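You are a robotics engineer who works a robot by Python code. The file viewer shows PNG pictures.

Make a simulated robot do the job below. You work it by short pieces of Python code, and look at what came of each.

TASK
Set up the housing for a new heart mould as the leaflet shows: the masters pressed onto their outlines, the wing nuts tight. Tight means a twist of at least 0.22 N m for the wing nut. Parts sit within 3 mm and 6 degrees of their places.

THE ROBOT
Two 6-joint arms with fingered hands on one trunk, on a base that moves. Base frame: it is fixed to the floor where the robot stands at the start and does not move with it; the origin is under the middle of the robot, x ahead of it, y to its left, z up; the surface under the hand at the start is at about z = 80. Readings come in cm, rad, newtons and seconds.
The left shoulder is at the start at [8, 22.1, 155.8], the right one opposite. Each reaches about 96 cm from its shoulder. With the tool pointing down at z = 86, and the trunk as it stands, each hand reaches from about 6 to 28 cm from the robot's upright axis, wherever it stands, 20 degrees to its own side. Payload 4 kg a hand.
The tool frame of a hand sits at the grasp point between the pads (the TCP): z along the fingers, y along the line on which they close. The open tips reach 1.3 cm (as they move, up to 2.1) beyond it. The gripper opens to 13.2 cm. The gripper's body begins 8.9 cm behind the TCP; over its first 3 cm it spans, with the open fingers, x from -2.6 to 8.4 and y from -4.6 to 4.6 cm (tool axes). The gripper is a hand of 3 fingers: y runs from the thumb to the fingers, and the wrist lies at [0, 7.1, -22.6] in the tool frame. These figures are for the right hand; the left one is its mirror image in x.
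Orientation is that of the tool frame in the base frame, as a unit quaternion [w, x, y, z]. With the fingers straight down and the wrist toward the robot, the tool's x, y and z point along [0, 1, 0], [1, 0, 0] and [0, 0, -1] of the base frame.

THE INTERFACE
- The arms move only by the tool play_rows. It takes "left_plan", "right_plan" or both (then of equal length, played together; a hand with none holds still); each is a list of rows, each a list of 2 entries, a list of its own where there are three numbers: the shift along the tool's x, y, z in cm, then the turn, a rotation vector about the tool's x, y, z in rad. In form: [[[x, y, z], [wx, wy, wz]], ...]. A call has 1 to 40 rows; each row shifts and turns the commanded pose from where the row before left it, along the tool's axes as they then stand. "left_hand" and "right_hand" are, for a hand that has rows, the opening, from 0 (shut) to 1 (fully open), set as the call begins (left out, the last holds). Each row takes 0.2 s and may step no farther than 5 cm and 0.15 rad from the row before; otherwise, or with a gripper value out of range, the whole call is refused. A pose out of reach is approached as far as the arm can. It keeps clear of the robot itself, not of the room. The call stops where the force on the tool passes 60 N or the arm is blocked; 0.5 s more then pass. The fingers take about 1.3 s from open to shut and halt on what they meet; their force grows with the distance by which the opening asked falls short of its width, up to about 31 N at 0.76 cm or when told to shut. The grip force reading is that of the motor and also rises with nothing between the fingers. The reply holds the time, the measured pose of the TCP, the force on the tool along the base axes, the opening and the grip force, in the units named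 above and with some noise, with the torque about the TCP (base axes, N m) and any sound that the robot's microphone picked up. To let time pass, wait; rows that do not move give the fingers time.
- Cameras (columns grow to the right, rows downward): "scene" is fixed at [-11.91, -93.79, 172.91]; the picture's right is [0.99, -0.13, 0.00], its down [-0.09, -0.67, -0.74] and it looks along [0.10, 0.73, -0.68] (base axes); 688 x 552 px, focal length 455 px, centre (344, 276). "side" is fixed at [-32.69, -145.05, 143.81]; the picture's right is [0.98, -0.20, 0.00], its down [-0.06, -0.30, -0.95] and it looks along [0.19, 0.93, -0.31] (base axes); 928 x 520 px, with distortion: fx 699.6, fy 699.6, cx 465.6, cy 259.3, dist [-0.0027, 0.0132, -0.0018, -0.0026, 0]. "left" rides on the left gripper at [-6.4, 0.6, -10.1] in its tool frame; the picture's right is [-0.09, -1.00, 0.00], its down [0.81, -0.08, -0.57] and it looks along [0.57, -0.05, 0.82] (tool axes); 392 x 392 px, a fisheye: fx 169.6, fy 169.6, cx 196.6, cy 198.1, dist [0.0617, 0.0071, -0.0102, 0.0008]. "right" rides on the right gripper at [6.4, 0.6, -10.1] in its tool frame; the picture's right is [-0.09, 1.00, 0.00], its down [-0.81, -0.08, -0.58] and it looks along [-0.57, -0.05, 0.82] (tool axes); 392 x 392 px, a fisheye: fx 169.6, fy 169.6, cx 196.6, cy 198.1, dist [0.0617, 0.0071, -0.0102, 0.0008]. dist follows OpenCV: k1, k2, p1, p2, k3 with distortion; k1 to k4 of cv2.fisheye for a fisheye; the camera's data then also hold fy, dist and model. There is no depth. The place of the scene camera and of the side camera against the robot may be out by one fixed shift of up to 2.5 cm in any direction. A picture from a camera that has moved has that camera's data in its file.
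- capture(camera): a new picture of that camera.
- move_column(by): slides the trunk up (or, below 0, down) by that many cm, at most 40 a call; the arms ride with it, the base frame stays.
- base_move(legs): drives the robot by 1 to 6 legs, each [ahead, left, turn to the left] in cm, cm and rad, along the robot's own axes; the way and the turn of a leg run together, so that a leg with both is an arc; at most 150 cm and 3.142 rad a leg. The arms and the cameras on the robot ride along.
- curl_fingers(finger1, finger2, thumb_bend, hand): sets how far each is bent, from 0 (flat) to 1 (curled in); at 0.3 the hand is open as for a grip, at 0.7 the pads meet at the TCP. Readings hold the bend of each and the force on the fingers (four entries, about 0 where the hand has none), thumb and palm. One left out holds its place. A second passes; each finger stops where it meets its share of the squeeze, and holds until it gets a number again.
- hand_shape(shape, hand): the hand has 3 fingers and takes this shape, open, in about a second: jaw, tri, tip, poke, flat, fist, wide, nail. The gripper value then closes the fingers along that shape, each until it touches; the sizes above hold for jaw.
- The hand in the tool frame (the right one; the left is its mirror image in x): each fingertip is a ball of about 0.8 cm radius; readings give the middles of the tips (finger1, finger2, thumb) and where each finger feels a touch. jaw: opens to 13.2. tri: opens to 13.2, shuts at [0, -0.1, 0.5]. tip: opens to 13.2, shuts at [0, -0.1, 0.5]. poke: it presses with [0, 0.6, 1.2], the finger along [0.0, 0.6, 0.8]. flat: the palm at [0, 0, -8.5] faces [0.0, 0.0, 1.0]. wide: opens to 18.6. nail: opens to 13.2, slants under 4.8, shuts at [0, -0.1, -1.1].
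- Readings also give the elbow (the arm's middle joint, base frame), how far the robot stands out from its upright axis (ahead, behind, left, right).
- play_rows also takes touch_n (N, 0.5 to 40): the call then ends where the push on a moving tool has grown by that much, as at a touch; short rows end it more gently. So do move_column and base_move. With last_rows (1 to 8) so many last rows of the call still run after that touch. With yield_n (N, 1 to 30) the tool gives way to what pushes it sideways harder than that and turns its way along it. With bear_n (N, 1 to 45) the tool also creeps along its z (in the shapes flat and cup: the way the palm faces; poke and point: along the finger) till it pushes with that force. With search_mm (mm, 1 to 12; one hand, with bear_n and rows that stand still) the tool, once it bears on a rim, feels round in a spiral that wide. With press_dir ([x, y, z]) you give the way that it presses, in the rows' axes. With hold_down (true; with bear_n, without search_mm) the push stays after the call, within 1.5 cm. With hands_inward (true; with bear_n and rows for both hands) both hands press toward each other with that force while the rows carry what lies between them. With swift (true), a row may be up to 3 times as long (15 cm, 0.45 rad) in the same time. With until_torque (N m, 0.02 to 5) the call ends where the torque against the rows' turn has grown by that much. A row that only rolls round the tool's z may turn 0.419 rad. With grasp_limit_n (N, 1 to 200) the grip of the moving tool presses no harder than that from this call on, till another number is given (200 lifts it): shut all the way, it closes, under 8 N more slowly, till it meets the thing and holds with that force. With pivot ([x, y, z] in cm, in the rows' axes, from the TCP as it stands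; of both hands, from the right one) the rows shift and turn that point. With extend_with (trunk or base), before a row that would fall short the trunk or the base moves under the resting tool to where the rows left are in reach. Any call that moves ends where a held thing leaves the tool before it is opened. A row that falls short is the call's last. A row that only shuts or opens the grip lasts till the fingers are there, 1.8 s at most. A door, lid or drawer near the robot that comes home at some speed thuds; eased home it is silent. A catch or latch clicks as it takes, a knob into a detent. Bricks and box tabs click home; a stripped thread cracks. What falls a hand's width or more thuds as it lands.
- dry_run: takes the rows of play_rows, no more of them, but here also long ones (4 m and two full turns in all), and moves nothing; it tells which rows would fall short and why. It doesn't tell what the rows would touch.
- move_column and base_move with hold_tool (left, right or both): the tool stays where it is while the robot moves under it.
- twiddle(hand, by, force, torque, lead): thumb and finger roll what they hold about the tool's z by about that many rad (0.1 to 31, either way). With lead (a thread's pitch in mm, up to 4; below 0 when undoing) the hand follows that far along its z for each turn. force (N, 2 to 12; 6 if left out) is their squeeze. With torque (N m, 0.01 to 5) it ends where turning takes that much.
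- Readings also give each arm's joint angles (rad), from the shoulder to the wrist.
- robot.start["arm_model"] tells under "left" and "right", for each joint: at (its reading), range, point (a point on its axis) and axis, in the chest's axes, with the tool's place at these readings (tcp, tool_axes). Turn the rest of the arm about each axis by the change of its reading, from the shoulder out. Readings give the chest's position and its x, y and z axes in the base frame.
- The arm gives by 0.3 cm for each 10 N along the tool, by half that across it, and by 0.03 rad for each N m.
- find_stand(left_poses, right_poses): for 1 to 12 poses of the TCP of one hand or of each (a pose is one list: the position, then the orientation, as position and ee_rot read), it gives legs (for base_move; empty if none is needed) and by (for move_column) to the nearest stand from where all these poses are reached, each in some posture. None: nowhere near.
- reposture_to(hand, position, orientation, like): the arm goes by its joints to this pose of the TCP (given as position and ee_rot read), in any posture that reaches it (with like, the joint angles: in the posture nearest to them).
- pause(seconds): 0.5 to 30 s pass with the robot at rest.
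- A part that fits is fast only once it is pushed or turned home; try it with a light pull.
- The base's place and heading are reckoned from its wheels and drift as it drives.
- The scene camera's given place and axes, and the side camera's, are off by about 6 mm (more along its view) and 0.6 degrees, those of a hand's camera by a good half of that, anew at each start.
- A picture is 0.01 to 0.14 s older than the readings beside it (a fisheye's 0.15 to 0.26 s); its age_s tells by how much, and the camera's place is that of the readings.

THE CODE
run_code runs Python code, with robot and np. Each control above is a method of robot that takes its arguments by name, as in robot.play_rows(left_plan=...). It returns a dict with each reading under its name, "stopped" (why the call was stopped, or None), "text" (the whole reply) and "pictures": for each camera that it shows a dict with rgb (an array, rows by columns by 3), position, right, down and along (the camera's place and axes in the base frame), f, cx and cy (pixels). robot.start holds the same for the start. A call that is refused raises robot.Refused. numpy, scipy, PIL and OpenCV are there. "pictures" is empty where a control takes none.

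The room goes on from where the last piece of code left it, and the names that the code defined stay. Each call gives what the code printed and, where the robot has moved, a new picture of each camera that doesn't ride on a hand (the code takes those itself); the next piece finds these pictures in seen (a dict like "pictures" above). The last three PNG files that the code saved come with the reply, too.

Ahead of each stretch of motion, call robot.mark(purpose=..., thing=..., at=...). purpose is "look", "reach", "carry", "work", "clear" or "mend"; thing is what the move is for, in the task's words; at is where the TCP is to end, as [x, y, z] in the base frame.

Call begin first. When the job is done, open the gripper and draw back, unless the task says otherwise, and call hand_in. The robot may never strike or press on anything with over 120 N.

Request:
begin()

```text
The code runs in /workdir/runs/start0.
t: 0.0
left_position: [56.88, 39.84, 94.16]
left_ee_rot: [-0.001, 0.707, 0.707, 0.0]
left_contact_force: [0.4, 0.3, -0.1]
left_wrist_torque: [-0.02, -0.02, -0.01]
left_width: 13.17
left_finger_force: 0.1
left_shape: jaw
left_bend: [0.3, 0.3, 0.3]
left_finger forces: [0.0, 0.0, 0.0, 0.0, 0.1, 0.0]
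left_fingertips: [[-1.2, 7.4, 0.53], [1.21, 7.33, 0.5], [-0.03, -7.52, 0.36]]
left_joint angles: [0.311, 0.656, 0.0, 0.688, -0.216, -2.007, -0.333]
left_elbow: [32.62, 29.87, 128.26]
right_position: [60.0, -22.01, 94.18]
right_ee_rot: [-0.001, 0.707, 0.707, -0.001]
right_contact_force: [0.3, -0.5, 0.6]
right_wrist_torque: [-0.01, 0.02, 0.03]
right_width: 13.19
right_finger_force: 0.0
right_shape: jaw
right_bend: [0.3, 0.3, 0.3]
right_finger forces: [0.1, 0.0, 0.0, 0.1, 0.1, 0.0]
right_fingertips: [[1.21, 7.44, 0.46], [-1.15, 7.42, 0.59], [0.01, -7.49, 0.46]]
right_joint angles: [0.0, 0.677, 0.0, 0.649, 0.0, -2.023, 0.0]
right_elbow: [34.38, -22.01, 129.12]
trunk travel left (down, up): [-81.1, 2.9]
robot x, y, heading: [-0.24, -0.15, -0.0]
stands out: [72.6, 29.0, 44.9, 29.2]
chest position: [0.54, 0.03, 155.88]
chest axes: [[1.0, 0.0, -0.0035], [0.0, 1.0, -0.0005], [0.0035, 0.0005, 1.0]]
at 0 s; pictures: scene, side
```

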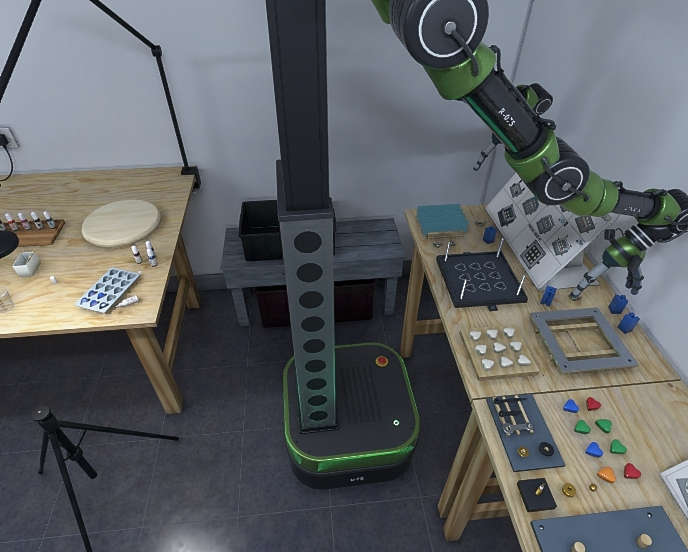

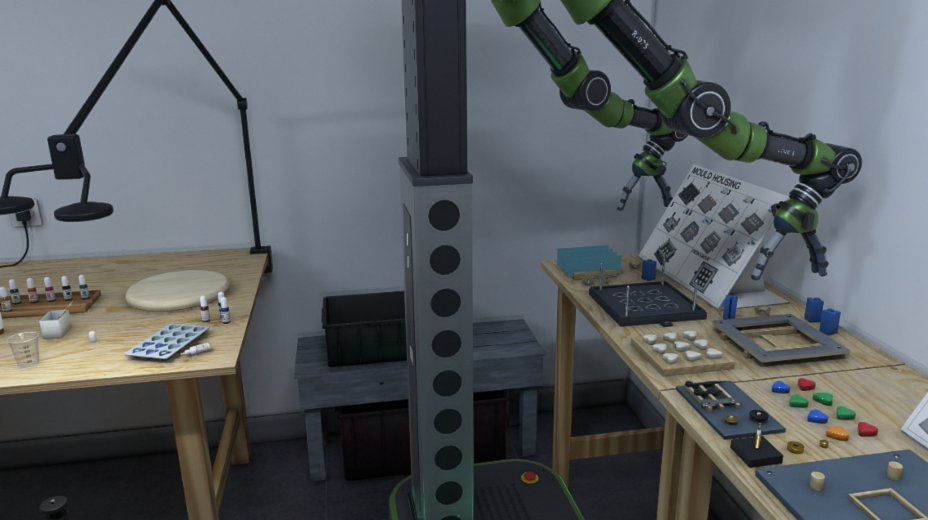

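```python
from PIL import Image
import cv2, json
print(robot.start.keys())
print(robot.start['arm_model'])
P={}
for c in ['left','right','scene','side']:
    r=robot.capture(camera=c)
    P[c]=r['pictures'][c]
    print({k:v for k,v in P[c].items() if k!='rgb'})
def save(rgb,name,box=None,s=3):
    im=Image.fromarray(np.asarray(rgb).astype(np.uint8))
    if box: im=im.crop(box)
    im=im.resize((int(im.width*s),int(im.height*s)),Image.LANCZOS)
    im.save(name)
save(P['left']['rgb'],'l.png',s=2.5)
save(P['right']['rgb'],'r.png',s=2.5)
save(P['side']['rgb'],'s.png',box=(540,140,900,420),s=4)
```

```text
dict_keys(['stopped', 'text', 't', 'left_position', 'left_ee_rot', 'left_contact_force', 'left_wrist_torque', 'left_width', 'left_finger_force', 'left_shape', 'left_bend', 'left_finger forces', 'left_fingertips', 'left_joint angles', 'left_elbow', 'right_position', 'right_ee_rot', 'right_contact_force', 'right_wrist_torque', 'right_width', 'right_finger_force', 'right_shape', 'right_bend', 'right_finger forces', 'right_fingertips', 'right_joint angles', 'right_elbow', 'trunk travel left (down, up)', 'robot x, y, heading', 'stands out', 'chest position', 'chest axes', 'pictures', 'arm_model'])
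{'left': {'at': [0.30997, 0.65572, 0.0, 0.68783, -0.21729, -2.00626, -0.33371], 'range': [[-1.8675, 1.8675], [-1.15192, 2.16421], [0.0, 0.0], [0.03491, 2.56563], [-2.86234, 2.86234], [-2.00713, 2.00713], [-3.00197, 3.00197]], 'point': [[7.42, 22.0, 10.41], [7.46, 22.01, 0.05], [14.02, 24.1, -8.84], [32.19, 29.91, -27.27], [41.55, 32.91, -33.4], [63.15, 39.82, -38.56], [58.68, 39.83, -43.95]], 'axis': [[-0.0035, -0.0005, 1.0], [0.3051, -0.9523, 0.0006], [0.0, 0.0, 0.0], [0.3051, -0.9523, 0.0006], [-0.9286, -0.2974, 0.2219], [0.2524, -0.9446, -0.2096], [0.6383, -0.0002, 0.7698]], 'slides': [False, False, False, False, False, False, False], 'tcp': [56.21, 39.83, -61.16], 'tool_axes': [[-0.0003, 1.0, 0.0005], [1.0, 0.0003, 0.0058], [0.0058, 0.0005, -1.0]]}, 'right': {'at': [0.0, 0.67719, 0.0, 0.65014, 0.0, -2.02301, 0.0], 'range': [[-1.8675, 1.8675], [-1.15192, 2.16421], [0.0, 0.0], [0.03491, 2.56563], [-2.86234, 2.86234], [-2.00713, 2.00713], [-3.00197, 3.00197]], 'point': [[7.42, -22.17, 10.39], [7.46, -22.16, 0.03], [14.54, -22.16, -8.71], [34.0, -22.15, -26.73], [43.73, -22.15, -33.01], [66.32, -22.14, -38.54], [61.85, -22.14, -43.93]], 'axis': [[0.0035, 0.0005, -1.0], [-0.0001, -1.0, -0.0005], [0.0, 0.0, 0.0], [-0.0001, -1.0, -0.0005], [0.9713, 0.0001, -0.2378], [0.0, -1.0, -0.0004], [-0.6383, 0.0004, -0.7698]], 'slides': [False, False, False, False, False, False, False], 'tcp': [59.38, -22.13, -61.15], 'tool_axes': [[0.0, 1.0, 0.0004], [1.0, 0.0, 0.0058], [0.0058, 0.0004, -1.0]]}}
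{'position': array([ 57.41,  33.47, 104.2 ]), 'right': array([-9.958e-01, -9.220e-02,  3.000e-04]), 'down': array([-0.0752,  0.8146,  0.5751]), 'along': array([-0.0532,  0.5726, -0.8181]), 'f': 169.6, 'cx': 196.6, 'cy': 198.1, 'fy': 169.6, 'dist': array([ 0.0617,  0.0071, -0.0102,  0.0008]), 'model': 'fisheye', 'age_s': 0.181}
{'position': array([ 60.69, -15.69, 104.41]), 'right': array([ 0.9957, -0.0928, -0.001 ]), 'down': array([-0.0753, -0.8137,  0.5765]), 'along': array([-0.0544, -0.5739, -0.8172]), 'f': 169.6, 'cx': 196.6, 'cy': 198.1, 'fy': 169.6, 'dist': array([ 0.0617,  0.0071, -0.0102,  0.0008]), 'model': 'fisheye', 'age_s': 0.228}
{'position': array([-11.91, -93.79, 172.91]), 'right': array([ 0.9915, -0.1303,  0.    ]), 'down': array([-0.0881, -0.6704, -0.7368]), 'along': array([ 0.096 ,  0.7305, -0.6761]), 'f': 454.6, 'cx': 344.0, 'cy': 276.0, 'age_s': 0.091}
{'position': array([ -32.69, -145.05,  143.81]), 'right': array([ 0.9793, -0.2024,  0.    ]), 'down': array([-0.0618, -0.2992, -0.9522]), 'along': array([ 0.1927,  0.9325, -0.3055]), 'f': 699.6, 'cx': 465.6, 'cy': 259.3, 'fy': 699.6, 'dist': array([-0.0027,  0.0132, -0.0018, -0.0026,  0.    ]), 'model': 'radial', 'age_s': 0.062}
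at 0 s; pictures: l.png, r.png, s.png
```

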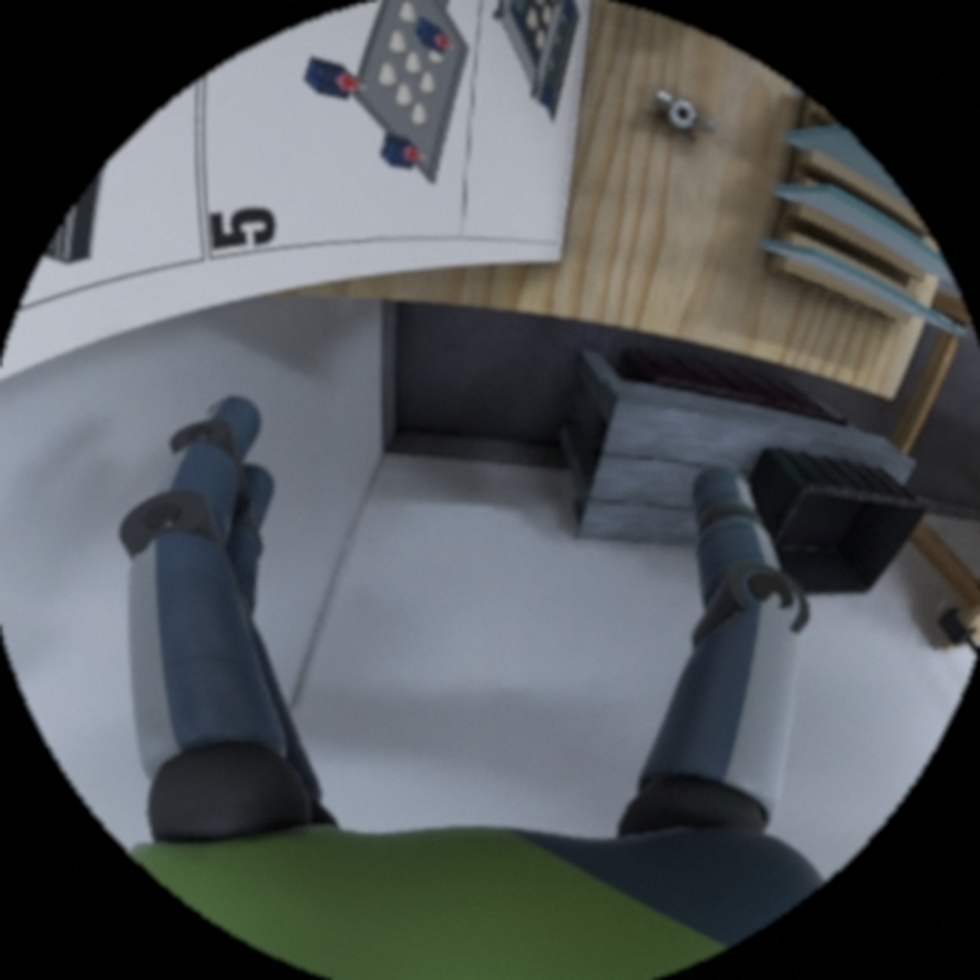

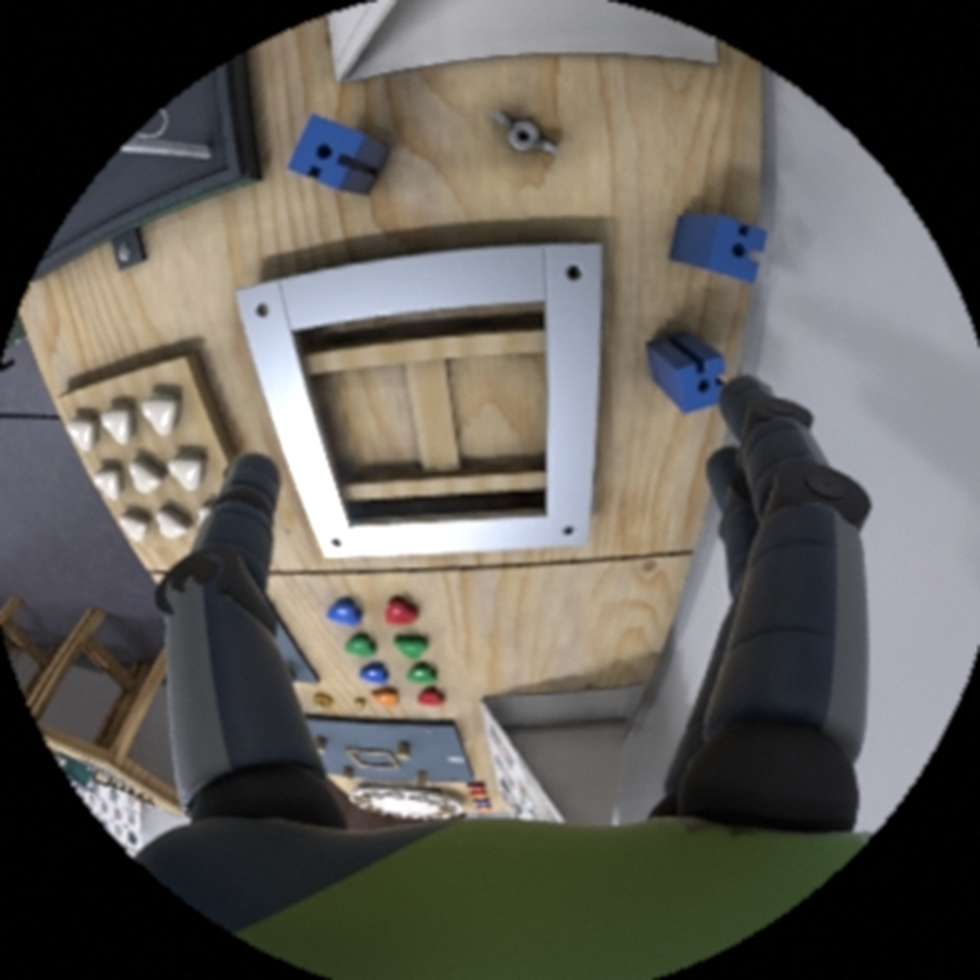

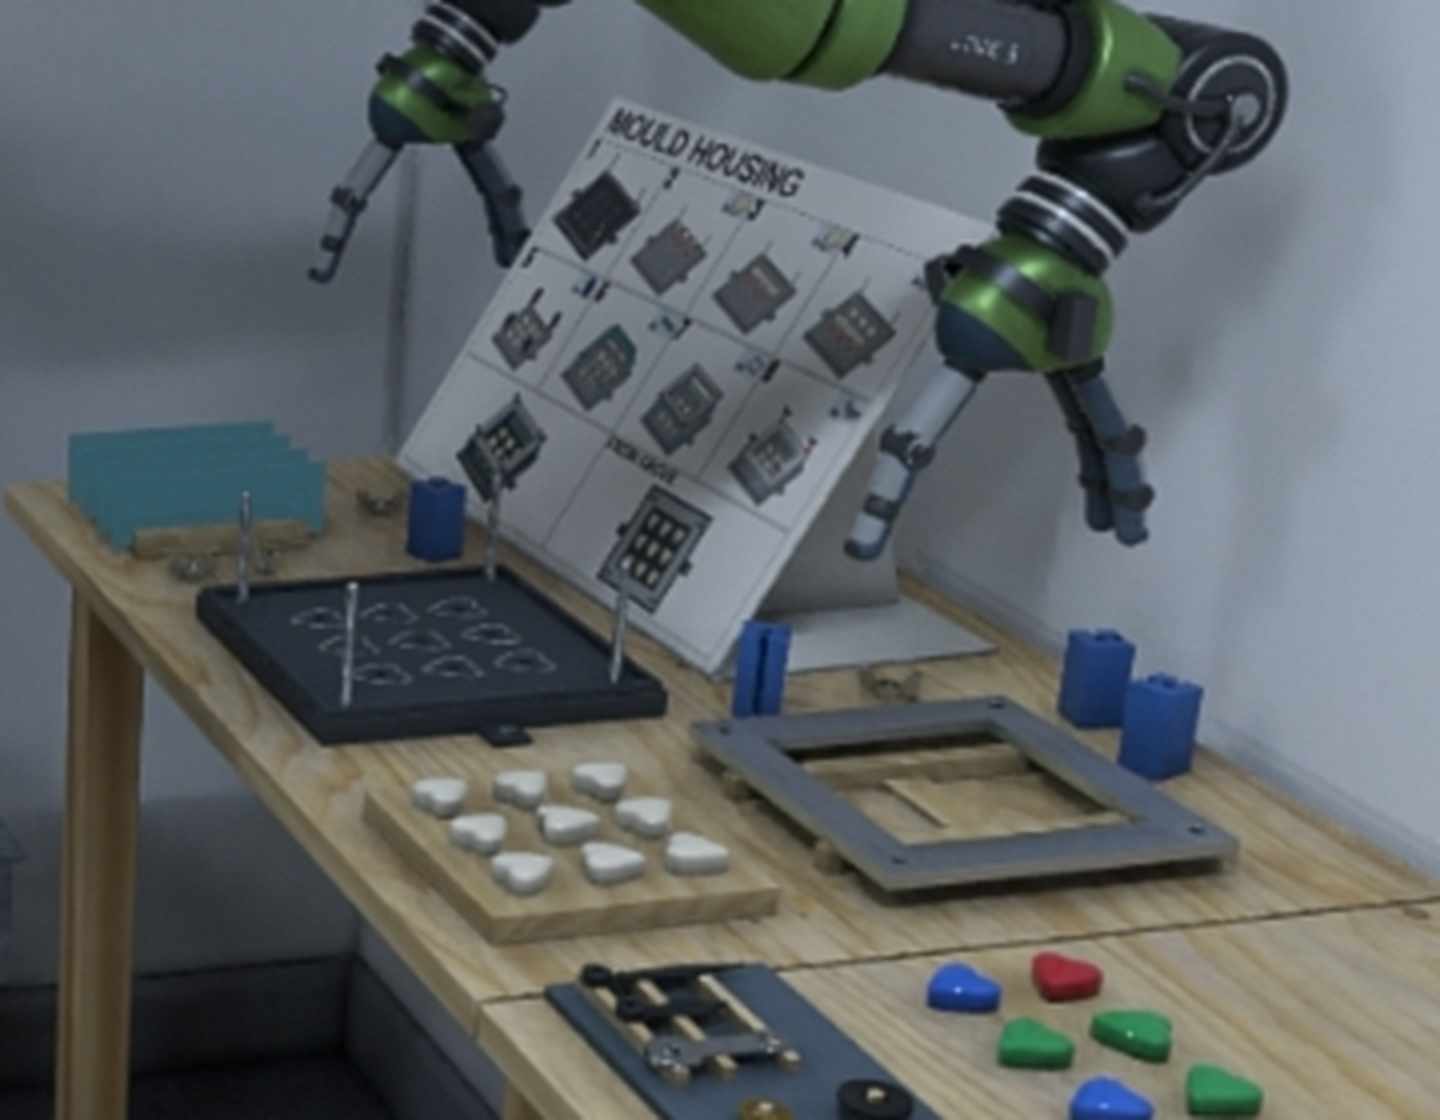

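```python
def stack(c,n=10):
    L=[robot.capture(camera=c)['pictures'][c] for i in range(n)]
    p=dict(L[-1]); p['rgb']=np.mean([l['rgb'].astype(float) for l in L],axis=0)
    for k in ['position','right','down','along']:
        p[k]=np.mean([l[k] for l in L],axis=0)
    return p
S0={c:stack(c,12) for c in ['scene','side','left','right']}
save(S0['scene']['rgb'],'a.png',box=(400,165,660,400),s=5.5)
save(S0['side']['rgb'],'b.png',box=(630,160,800,320),s=8)
print(robot.capture(camera='scene')['t'])
```

```text
Traceback (most recent call last):
  File "code2", line 11, in <module>
    print(robot.capture(camera='scene')['t'])
          ~~~~~~~~~~~~~~~~~~~~~~~~~~~~~^^^^^
KeyError: 't'
at 0 s; pictures: a.png, b.png
```

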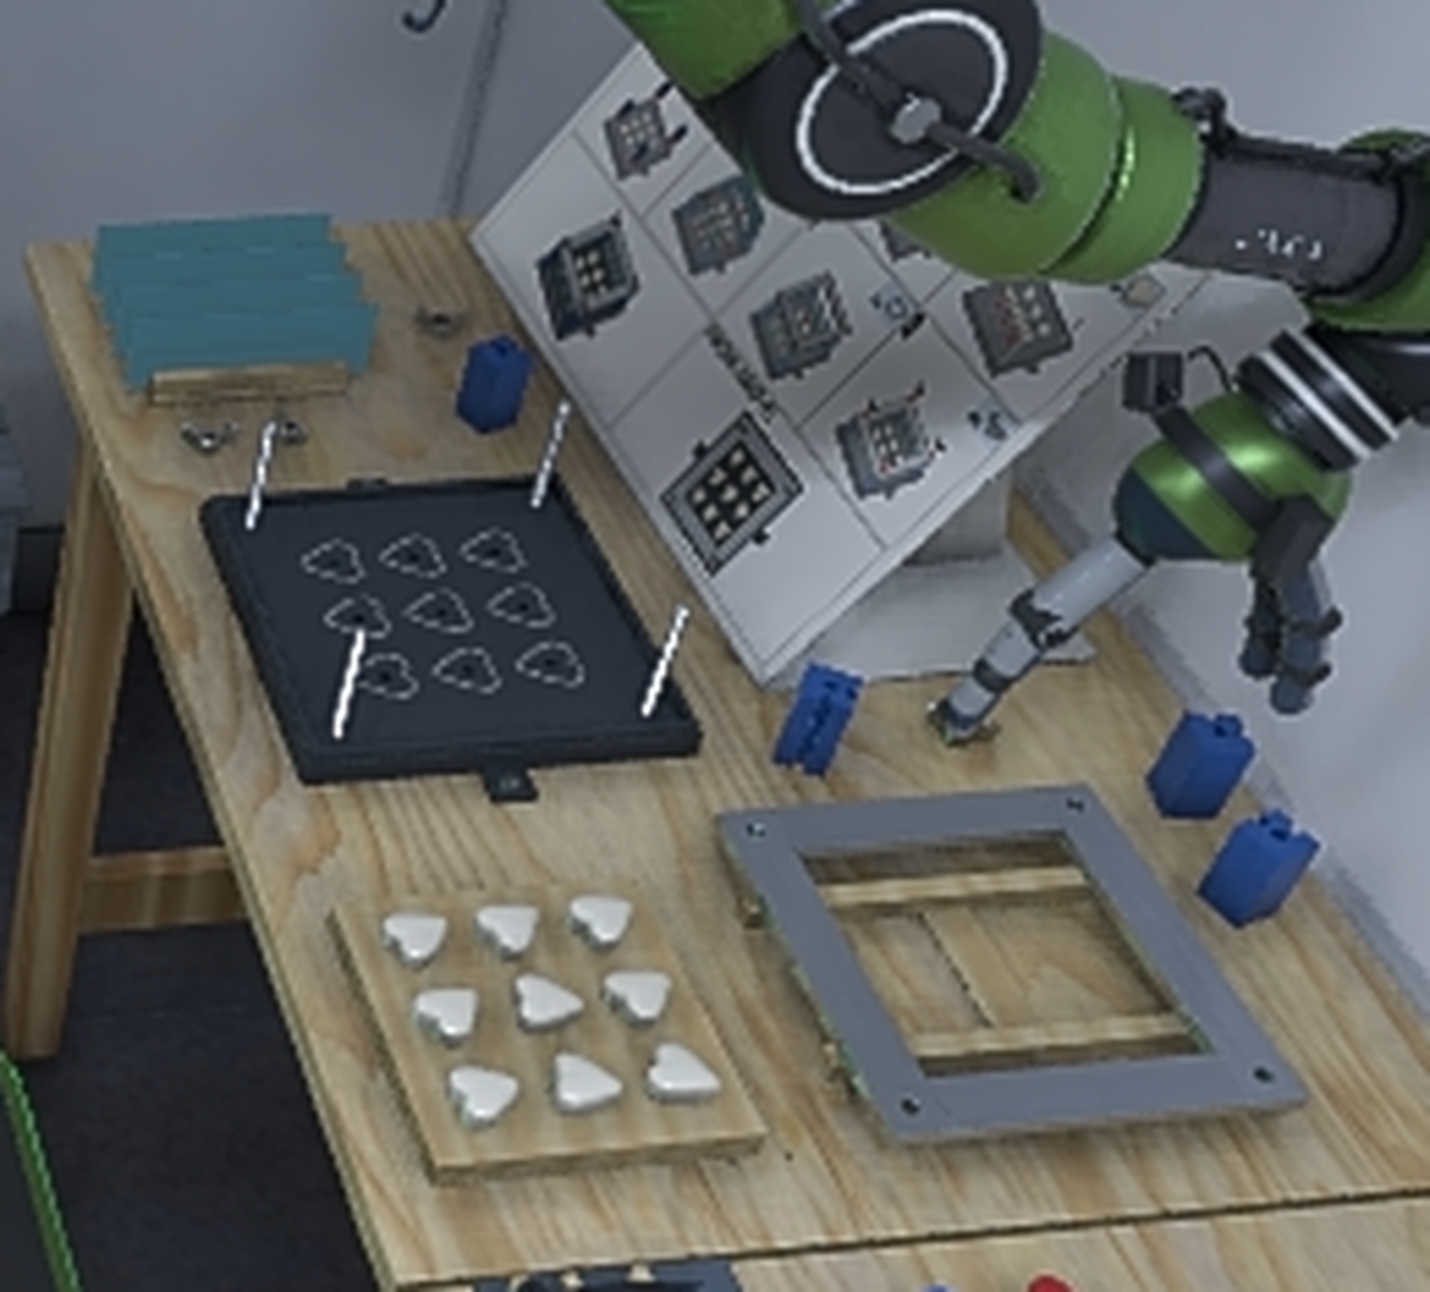

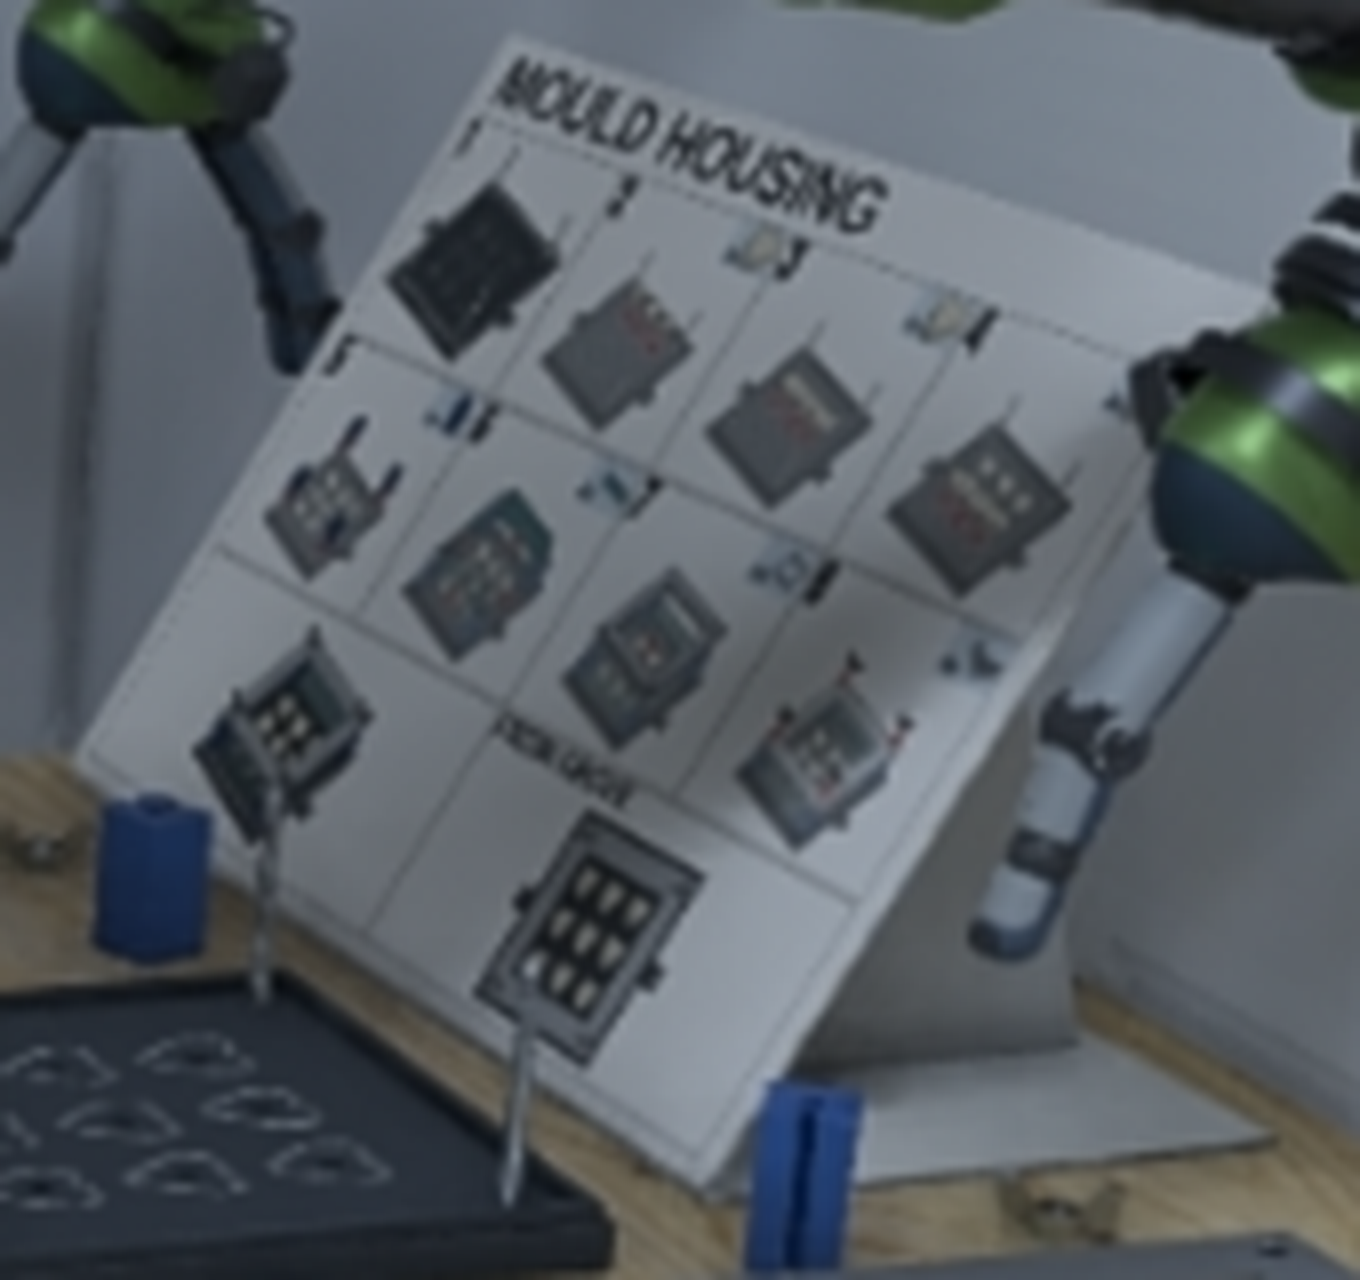

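```python
from scipy.spatial.transform import Rotation as Rot
from scipy.optimize import least_squares
np.set_printoptions(precision=2,suppress=True,linewidth=160)
def camR(p):
    M=np.array([p['right'],p['down'],p['along']],float)
    U,_,Vt=np.linalg.svd(M); return U@Vt
def proj(p,X):
    X=np.asarray(X,float); sh=X.shape[:-1]; X=X.reshape(-1,3)
    c=(X-p['position'])@camR(p).T
    m=p.get('model')
    if m=='fisheye':
        r=np.hypot(c[:,0],c[:,1]); th=np.arctan2(r,c[:,2]); k=p['dist']
        td=th*(1+k[0]*th**2+k[1]*th**4+k[2]*th**6+k[3]*th**8)
        x=c[:,0]/np.maximum(r,1e-9)*td; y=c[:,1]/np.maximum(r,1e-9)*td
    else:
        x=c[:,0]/c[:,2]; y=c[:,1]/c[:,2]
        if m=='radial':
            k1,k2,p1,p2,k3=p['dist']; r2=x*x+y*y; g=1+k1*r2+k2*r2**2+k3*r2**3
            x,y=x*g+2*p1*x*y+p2*(r2+2*x*x), y*g+p1*(r2+2*y*y)+2*p2*x*y
    return np.stack([p['cx']+p['f']*x,p['cy']+p.get('fy',p['f'])*y],-1).reshape(sh+(2,))
def ray(p,uv):
    uv=np.asarray(uv,float); sh=uv.shape[:-1]; uv=uv.reshape(-1,2)
    x=(uv[:,0]-p['cx'])/p['f']; y=(uv[:,1]-p['cy'])/p.get('fy',p['f'])
    m=p.get('model')
    if m=='fisheye':
        td=np.hypot(x,y); th=td.copy(); k=p['dist']
        for i in range(15):
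            f=th*(1+k[0]*th**2+k[1]*th**4+k[2]*th**6+k[3]*th**8)-td
            th-=f/(1+3*k[0]*th**2+5*k[1]*th**4+7*k[2]*th**6+9*k[3]*th**8)
        d=np.stack([x/np.maximum(td,1e-9)*np.sin(th),y/np.maximum(td,1e-9)*np.sin(th),np.cos(th)],-1)
    else:
        if m=='radial':
            k1,k2,p1,p2,k3=p['dist']; x0,y0=x.copy(),y.copy()
            for i in range(10):
                r2=x*x+y*y; g=1+k1*r2+k2*r2**2+k3*r2**3
                x,y=(x0-2*p1*x*y-p2*(r2+2*x*x))/g,(y0-p1*(r2+2*y*y)-2*p2*x*y)/g
        d=np.stack([x,y,np.ones_like(x)],-1)
    d=d@camR(p); d/=np.linalg.norm(d,axis=1,keepdims=True)
    return d.reshape(sh+(3,))
def onz(p,uv,z):
    d=ray(p,uv); t=(z-p['position'][2])/d[...,2]
    return p['position']+d*t[...,None]
def tri(obs):
    A=np.zeros((3,3));b=np.zeros(3)
    for p,uv in obs:
        d=ray(p,uv); M=np.eye(3)-np.outer(d,d); A+=M; b+=M@p['position']
    X=np.linalg.solve(A,b)
    return X,[np.round(proj(p,X)-uv,1).tolist() for p,uv in obs]
def ortho(p,x0,x1,y0,y1,z,ppc=30,name=None,grid=1,gain=1.0):
    # picture: up = +x, left = +y
    xs=x1-(np.arange(int((x1-x0)*ppc))+.5)/ppc; ys=y1-(np.arange(int((y1-y0)*ppc))+.5)/ppc
    X=np.stack(np.broadcast_arrays(xs[:,None],ys[None,:],z),-1)
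    uv=proj(p,X).astype(np.float32)
    im=cv2.remap(np.asarray(p['rgb'],np.float32),uv[...,0]-PO,uv[...,1]-PO,cv2.INTER_CUBIC)
    im=np.clip(im*gain,0,255).astype(np.uint8)
    if name:
        o=im.copy()
        if grid:
            for x in np.arange(np.ceil(x0/grid)*grid,x1,grid):
                r=int((x1-x)*ppc); cv2.line(o,(0,r),(12,r),(255,255,0),1); cv2.putText(o,'%g'%x,(14,r+4),0,0.4,(255,255,0),1)
                for y in np.arange(np.ceil(y0/grid)*grid,y1,grid):
                    cv2.circle(o,(int((y1-y)*ppc),r),1,(255,0,0),-1)
            for y in np.arange(np.ceil(y0/grid)*grid,y1,grid):
                c=int((y1-y)*ppc); cv2.line(o,(c,0),(c,12),(255,255,0),1); cv2.putText(o,'%g'%y,(c-8,24),0,0.4,(255,255,0),1)
        Image.fromarray(o).save(name)
    return im
PO=0.0
sc=lambda u,v:(S0['scene'],np.array([400+u/5.5-.5,165+v/5.5-.5]))
sd=lambda u,v:(S0['side'],np.array([540+u/4-.5,140+v/4-.5]))
rr=lambda u,v:(S0['right'],np.array([u/2.5-.5,v/2.5-.5]))
ll=lambda u,v:(S0['left'],np.array([u/2.5-.5,v/2.5-.5]))
for n,o in dict(
 frameh1=[sc(755,829),sd(725,730),rr(262,310)],
 frameh2=[sc(1075,803),sd(997,705),rr(573,272)],
 frameh3=[sc(1262,1074),sd(1196,829),rr(568,530)],
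 frameh4=[sc(909,1105),sd(898,860),rr(336,542)],
 nutR=[sc(962,725),sd(890,683),rr(523,135)],
 postA=[sc(835,680),sd(765,625),rr(324,151)],
 postB=[sc(1218,725),sd(1098,635),rr(738,249)],
 postC=[sc(1280,826),sd(1163,681),rr(703,385)],
 postD=[sc(498,347),sd(437,482)],
 rodNRb=[sc(338,735),sd(346,703)],rodNRt=[sc(360,632),sd(352,585)],
 rodFRb=[sc(645,714),sd(616,680)],rodFRt=[sc(684,608),sd(623,585),rr(208,153)],
 rodNLb=[sc(250,526),sd(243,600)],rodNLt=[sc(270,425),sd(246,493)],
 rodFLb=[sc(536,505),sd(491,579)],
 nutL=[sc(438,320),sd(380,500),ll(682,112)],
 nutL2=[sc(207,437),sd(192,570)],nutL3=[sc(283,432),sd(258,562)],
 heartc=[sc(546,998),sd(566,820),rr(146,470)],
 leafR=[sc(762,688),sd(714,676),rr(340,80)],
 leafL=[sc(468,238),sd(394,460),ll(560,260)],
 ).items():
    print(n,*tri(o))
ortho(S0['scene'],20,80,-45,50,81,ppc=15,name='a.png',grid=5)
ortho(S0['right'],20,80,-45,10,81,ppc=20,name='b.png',grid=5)
```

```text
frameh1 [ 49.62 -18.45  84.03] [[-0.5, -3.3], [-3.2, 1.1], [6.7, 5.6]]
frameh2 [ 65.41 -19.    84.05] [[-1.9, -2.8], [-5.3, 2.5], [10.8, 9.5]]
frameh3 [ 65.24 -35.17  83.43] [[-2.3, -2.3], [-5.8, 4.8], [7.7, 6.9]]
frameh4 [ 49.16 -34.48  83.48] [[-1.8, -3.4], [-5.2, 2.6], [6.9, 5.3]]
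nutR [ 63.34 -12.61  83.41] [[-1.3, -2.8], [-4.3, 0.8], [9.5, 9.5]]
postA [ 55.44 -12.58  87.58] [[-0.5, -3.0], [-2.1, 0.8], [6.7, 7.3]]
postB [ 72.53 -17.47  86.73] [[-2.3, -2.1], [-5.0, 3.8], [12.3, 10.2]]
postC [ 71.67 -24.01  86.49] [[-2.6, -1.8], [-4.9, 4.4], [11.1, 9.0]]
postD [48.12 13.42 88.56] [[0.7, 0.1], [-0.8, 0.0]]
rodNRb [ 31.17 -11.46  84.64] [[0.4, 0.1], [-0.5, -0.0]]
rodNRt [ 31.02 -11.41  91.59] [[0.4, 0.1], [-0.4, -0.0]]
rodFRb [ 46.71 -12.55  85.13] [[1.1, 0.1], [-1.3, 0.1]]
rodFRt [49.43 -9.41 88.66] [[2.0, 1.3], [2.5, 3.5], [-13.4, -6.8]]
rodNLb [31.29  3.99 85.14] [[0.4, 0.1], [-0.6, -0.0]]
rodNLt [31.3   4.28 91.86] [[0.1, 0.0], [-0.1, -0.0]]
rodFLb [47.01  3.12 85.62] [[0.7, 0.1], [-0.8, 0.0]]
nutL [49.89 25.61 82.61] [[-0.4, -2.6], [-1.9, 2.3], [-4.1, -5.7]]
nutL2 [31.82 13.52 83.7 ] [[0.3, 0.0], [-0.4, -0.0]]
nutL3 [36.   12.83 84.18] [[0.3, 0.0], [-0.4, -0.0]]
heartc [ 35.98 -26.62  83.54] [[-0.5, -3.8], [-3.0, 1.7], [4.7, 3.3]]
leafR [55.13 -8.38 83.  ] [[0.0, -2.8], [-2.7, 0.3], [5.7, 6.5]]
leafL [54.76 33.86 82.75] [[-0.6, -2.6], [-1.8, 2.0], [-4.8, -6.0]]
at 0 s; pictures: a.png, b.png
```

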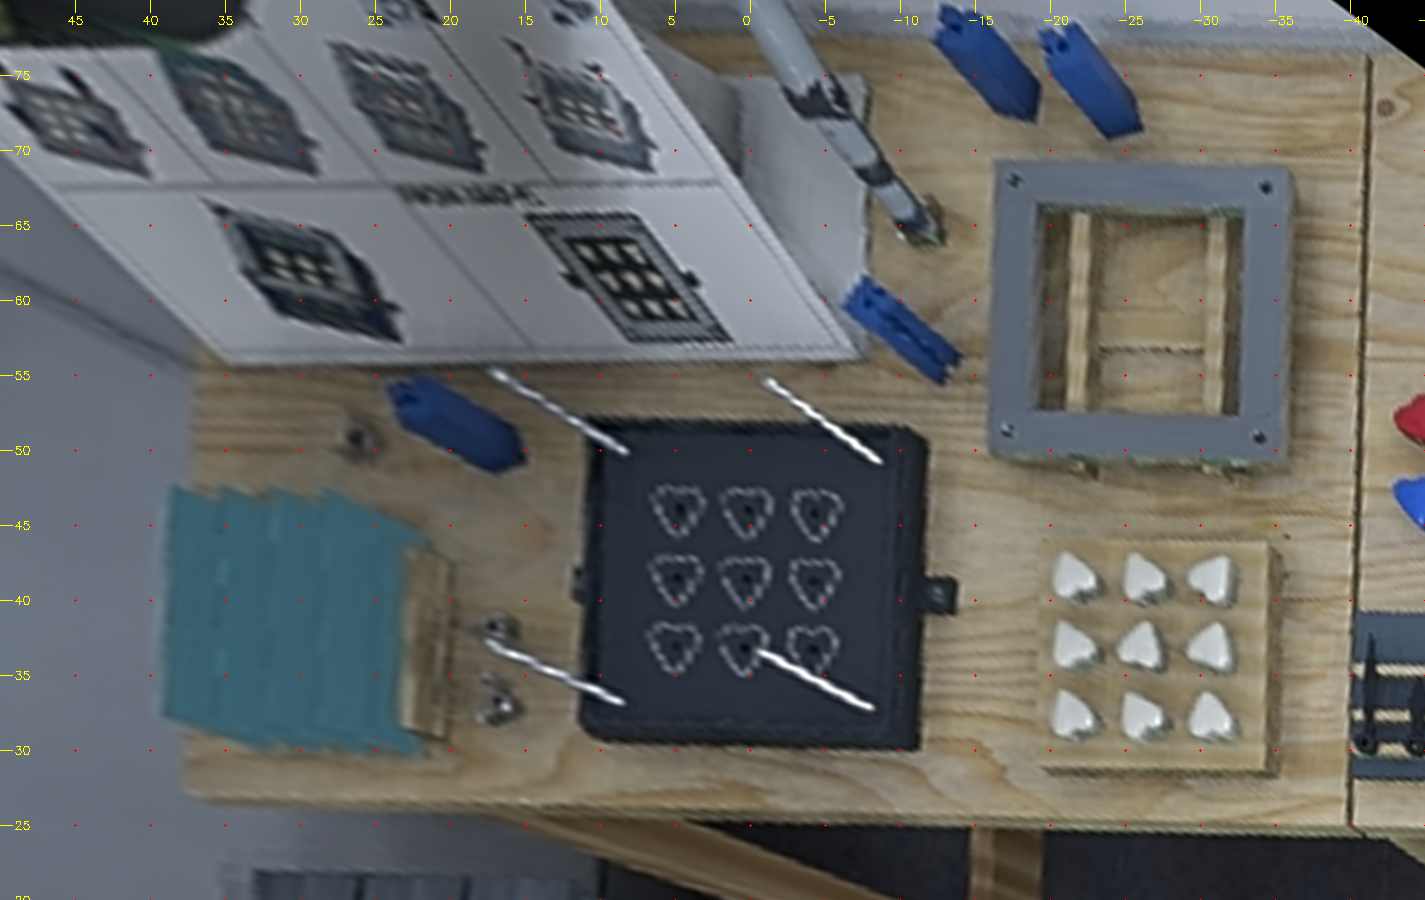

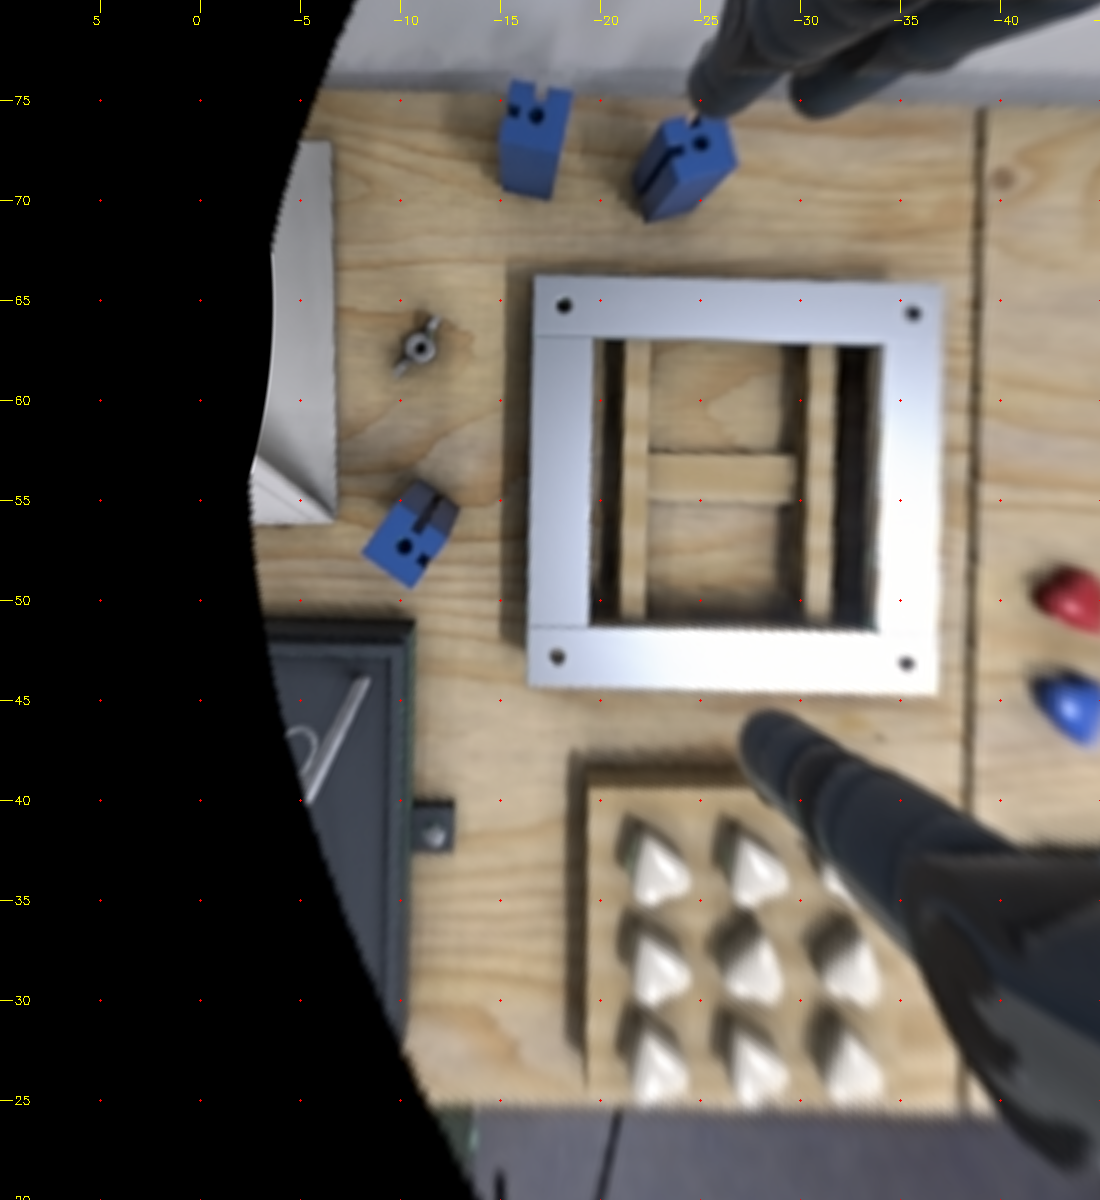

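```python
AM=robot.start['arm_model']
IDX=[0,1,3,4,5,6]
def fk(h,q,allpts=False):
    m=AM[h]; R=np.eye(3); t=np.zeros(3); pts=[]; axs=[]
    for i,qi in zip(IDX,q):
        a=np.array(m['axis'][i]); a=a/np.linalg.norm(a); p=np.array(m['point'][i])
        pts.append(R@p+t); axs.append(R@a)
        K=np.array([[0,-a[2],a[1]],[a[2],0,-a[0]],[-a[1],a[0],0]]); th=qi-m['at'][i]
        Ri=np.eye(3)+np.sin(th)*K+(1-np.cos(th))*K@K
        t=R@(p-Ri@p)+t; R=R@Ri
    P=R@np.array(m['tcp'])+t; Rt=R@np.array(m['tool_axes']).T
    return (P,Rt,np.array(pts),np.array(axs)) if allpts else (P,Rt)
CH=np.array([0.54,0.03,155.88])
def lims(h): return np.array([AM[h]['range'][i] for i in IDX])
def ik(h,P,R,q0,ch=None,it=60):
    ch=CH if ch is None else ch
    q=np.array(q0,float); Pt=np.array(P)-ch
    for k in range(it):
        p,r,pts,axs=fk(h,q,True)
        e=np.r_[(Pt-p)/30,Rot.from_matrix(R@r.T).as_rotvec()]
        if np.linalg.norm(e)<2e-4: return q,True
        J=np.vstack([np.cross(axs,p-pts).T/30,axs.T])
        dq=np.linalg.solve(J.T@J+1e-4*np.eye(6),J.T@e)
        q+=dq*min(1,0.4/np.abs(dq).max())
    return q,False
def Rdown(yaw):
    # yaw = heading (deg) of the tool's y in the base frame
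    a=np.radians(yaw); y=np.array([np.cos(a),np.sin(a),0]); z=np.array([0,0,-1.]); return np.array([np.cross(y,z),y,z]).T
q0={h:np.array(robot.start[h+'_joint angles'])[IDX] for h in ['left','right']}
print(fk('right',q0['right'])[0]+CH, Rdown(0))
def sweep(h,P,dz):
    ch=CH+[0,0,dz]; L=lims(h); out={}
    for sgn in (1,-1):
        q=q0[h].copy()
        for y in range(0,sgn*271,sgn*15):
            q,ok=ik(h,P,Rdown(y),q,ch)
            out[y]=(ok and (q>=L[:,0]).all() and (q<=L[:,1]).all(),q.copy())
    return out
for dz in [0,-8,-16,-24]:
  for h,P in [('right',[35,-26,84]),('right',[39,0,84]),('right',[71,-20,85]),('left',[39,0,84]),('left',[38,27,85])]:
    o=sweep(h,P,dz)
    print(dz,h,P,''.join(('|' if y%90==0 else '')+('#' if o[y][0] else '.') for y in sorted(o)))
o=sweep('right',[35,-26,84],-8)
for y in sorted(o): print(y,o[y])
```

```text
[ 59.87 -22.1   94.69] [[-0.  1.  0.]
 [ 1.  0.  0.]
 [ 0.  0. -1.]]
0 right [35, -26, 84] |......|######|#####.|.#####|######|......|.
0 right [39, 0, 84] |......|...###|######|######|######|###...|.
0 right [71, -20, 85] |......|......|......|......|......|......|.
0 left [39, 0, 84] |....##|######|######|######|####..|......|.
0 left [38, 27, 85] |......|.#####|#####.|...###|######|#.....|.
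-8 right [35, -26, 84] |......|######|##....|....##|######|......|.
-8 right [39, 0, 84] |......|...###|#####.|......|.#####|###...|.
-8 right [71, -20, 85] |......|.####.|......|......|......|......|.
-8 left [39, 0, 84] |....##|######|#.....|..####|####..|......|.
-8 left [38, 27, 85] |......|.#####|###...|.....#|######|#.....|.
-16 right [35, -26, 84] |......|######|#.....|.....#|######|......|.
-16 right [39, 0, 84] |......|...###|####..|......|..####|##....|.
-16 right [71, -20, 85] |......|......|......|......|......|......|.
-16 left [39, 0, 84] |.....#|#####.|......|...###|####..|......|.
-16 left [38, 27, 85] |......|.#####|##....|......|.#####|#.....|.
-24 right [35, -26, 84] |......|#####.|......|......|######|......|.
-24 right [39, 0, 84] |......|...###|###...|......|...###|##....|.
-24 right [71, -20, 85] |......|.#####|###...|....##|######|......|.
-24 left [39, 0, 84] |.....#|####..|......|....##|####..|......|.
-24 left [38, 27, 85] |......|..####|#.....|......|..####|#.....|.
-270 (np.False_, array([-0.12, -0.29,  1.84, -0.69, -1.64,  4.81]))
-255 (np.False_, array([-0.12, -0.34,  1.88, -0.69, -1.46,  4.62]))
-240 (np.False_, array([-0.1 , -0.39,  1.91, -0.66, -1.27,  4.4 ]))
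-225 (np.False_, array([-0.05, -0.43,  1.94, -0.57, -1.08,  4.14]))
-210 (np.False_, array([ 0.02, -0.46,  1.96, -0.41, -0.91,  3.8 ]))
-195 (np.False_, array([ 0.1 , -0.47,  1.97, -0.14, -0.81,  3.36]))
-180 (np.True_, array([ 0.19, -0.47,  1.97,  0.17, -0.82,  2.88]))
-165 (np.True_, array([ 0.28, -0.45,  1.96,  0.42, -0.93,  2.45]))
-150 (np.True_, array([ 0.34, -0.42,  1.94,  0.58, -1.1 ,  2.12]))
-135 (np.True_, array([ 0.39, -0.38,  1.91,  0.66, -1.29,  1.86]))
-120 (np.True_, array([ 0.41, -0.33,  1.88,  0.69, -1.48,  1.65]))
-105 (np.True_, array([ 0.4 , -0.29,  1.84,  0.69, -1.65,  1.45]))
-90 (np.True_, array([ 0.39, -0.24,  1.8 ,  0.66, -1.81,  1.26]))
-75 (np.True_, array([ 0.36, -0.2 ,  1.76,  0.6 , -1.95,  1.07]))
-60 (np.False_, array([ 0.32, -0.16,  1.73,  0.51, -2.07,  0.86]))
-45 (np.False_, array([ 0.27, -0.13,  1.7 ,  0.39, -2.17,  0.64]))
-30 (np.False_, array([ 0.22, -0.11,  1.68,  0.24, -2.24,  0.39]))
-15 (np.False_, array([ 0.17, -0.1 ,  1.67,  0.08, -2.27,  0.12]))
0 (np.False_, array([ 0.11, -0.1 ,  1.67, -0.1 , -2.27, -0.15]))
15 (np.False_, array([ 0.06, -0.11,  1.68, -0.26, -2.23, -0.41]))
30 (np.False_, array([ 0.01, -0.13,  1.7 , -0.41, -2.16, -0.66]))
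45 (np.False_, array([-0.03, -0.16,  1.73, -0.52, -2.06, -0.88]))
60 (np.True_, array([-0.07, -0.2 ,  1.77, -0.61, -1.94, -1.09]))
75 (np.True_, array([-0.1 , -0.24,  1.8 , -0.66, -1.8 , -1.28]))
90 (np.True_, array([-0.12, -0.29,  1.84, -0.69, -1.64, -1.47]))
105 (np.True_, array([-0.12, -0.34,  1.88, -0.69, -1.46, -1.67]))
120 (np.True_, array([-0.1 , -0.39,  1.91, -0.66, -1.27, -1.88]))
135 (np.True_, array([-0.05, -0.43,  1.94, -0.57, -1.08, -2.14]))
150 (np.True_, array([ 0.02, -0.46,  1.96, -0.41, -0.91, -2.48]))
165 (np.True_, array([ 0.1 , -0.47,  1.97, -0.14, -0.81, -2.92]))
180 (np.False_, array([ 0.19, -0.47,  1.97,  0.17, -0.82, -3.41]))
195 (np.False_, array([ 0.28, -0.45,  1.96,  0.42, -0.93, -3.84]))
210 (np.False_, array([ 0.34, -0.42,  1.94,  0.58, -1.1 , -4.17]))
225 (np.False_, array([ 0.39, -0.38,  1.91,  0.66, -1.29, -4.42]))
240 (np.False_, array([ 0.41, -0.33,  1.88,  0.69, -1.48, -4.64]))
255 (np.False_, array([ 0.4 , -0.29,  1.84,  0.69, -1.65, -4.83]))
270 (np.False_, array([ 0.39, -0.24,  1.8 ,  0.66, -1.81, -5.02]))
at 0 s; pictures: none, as the robot has not moved
```

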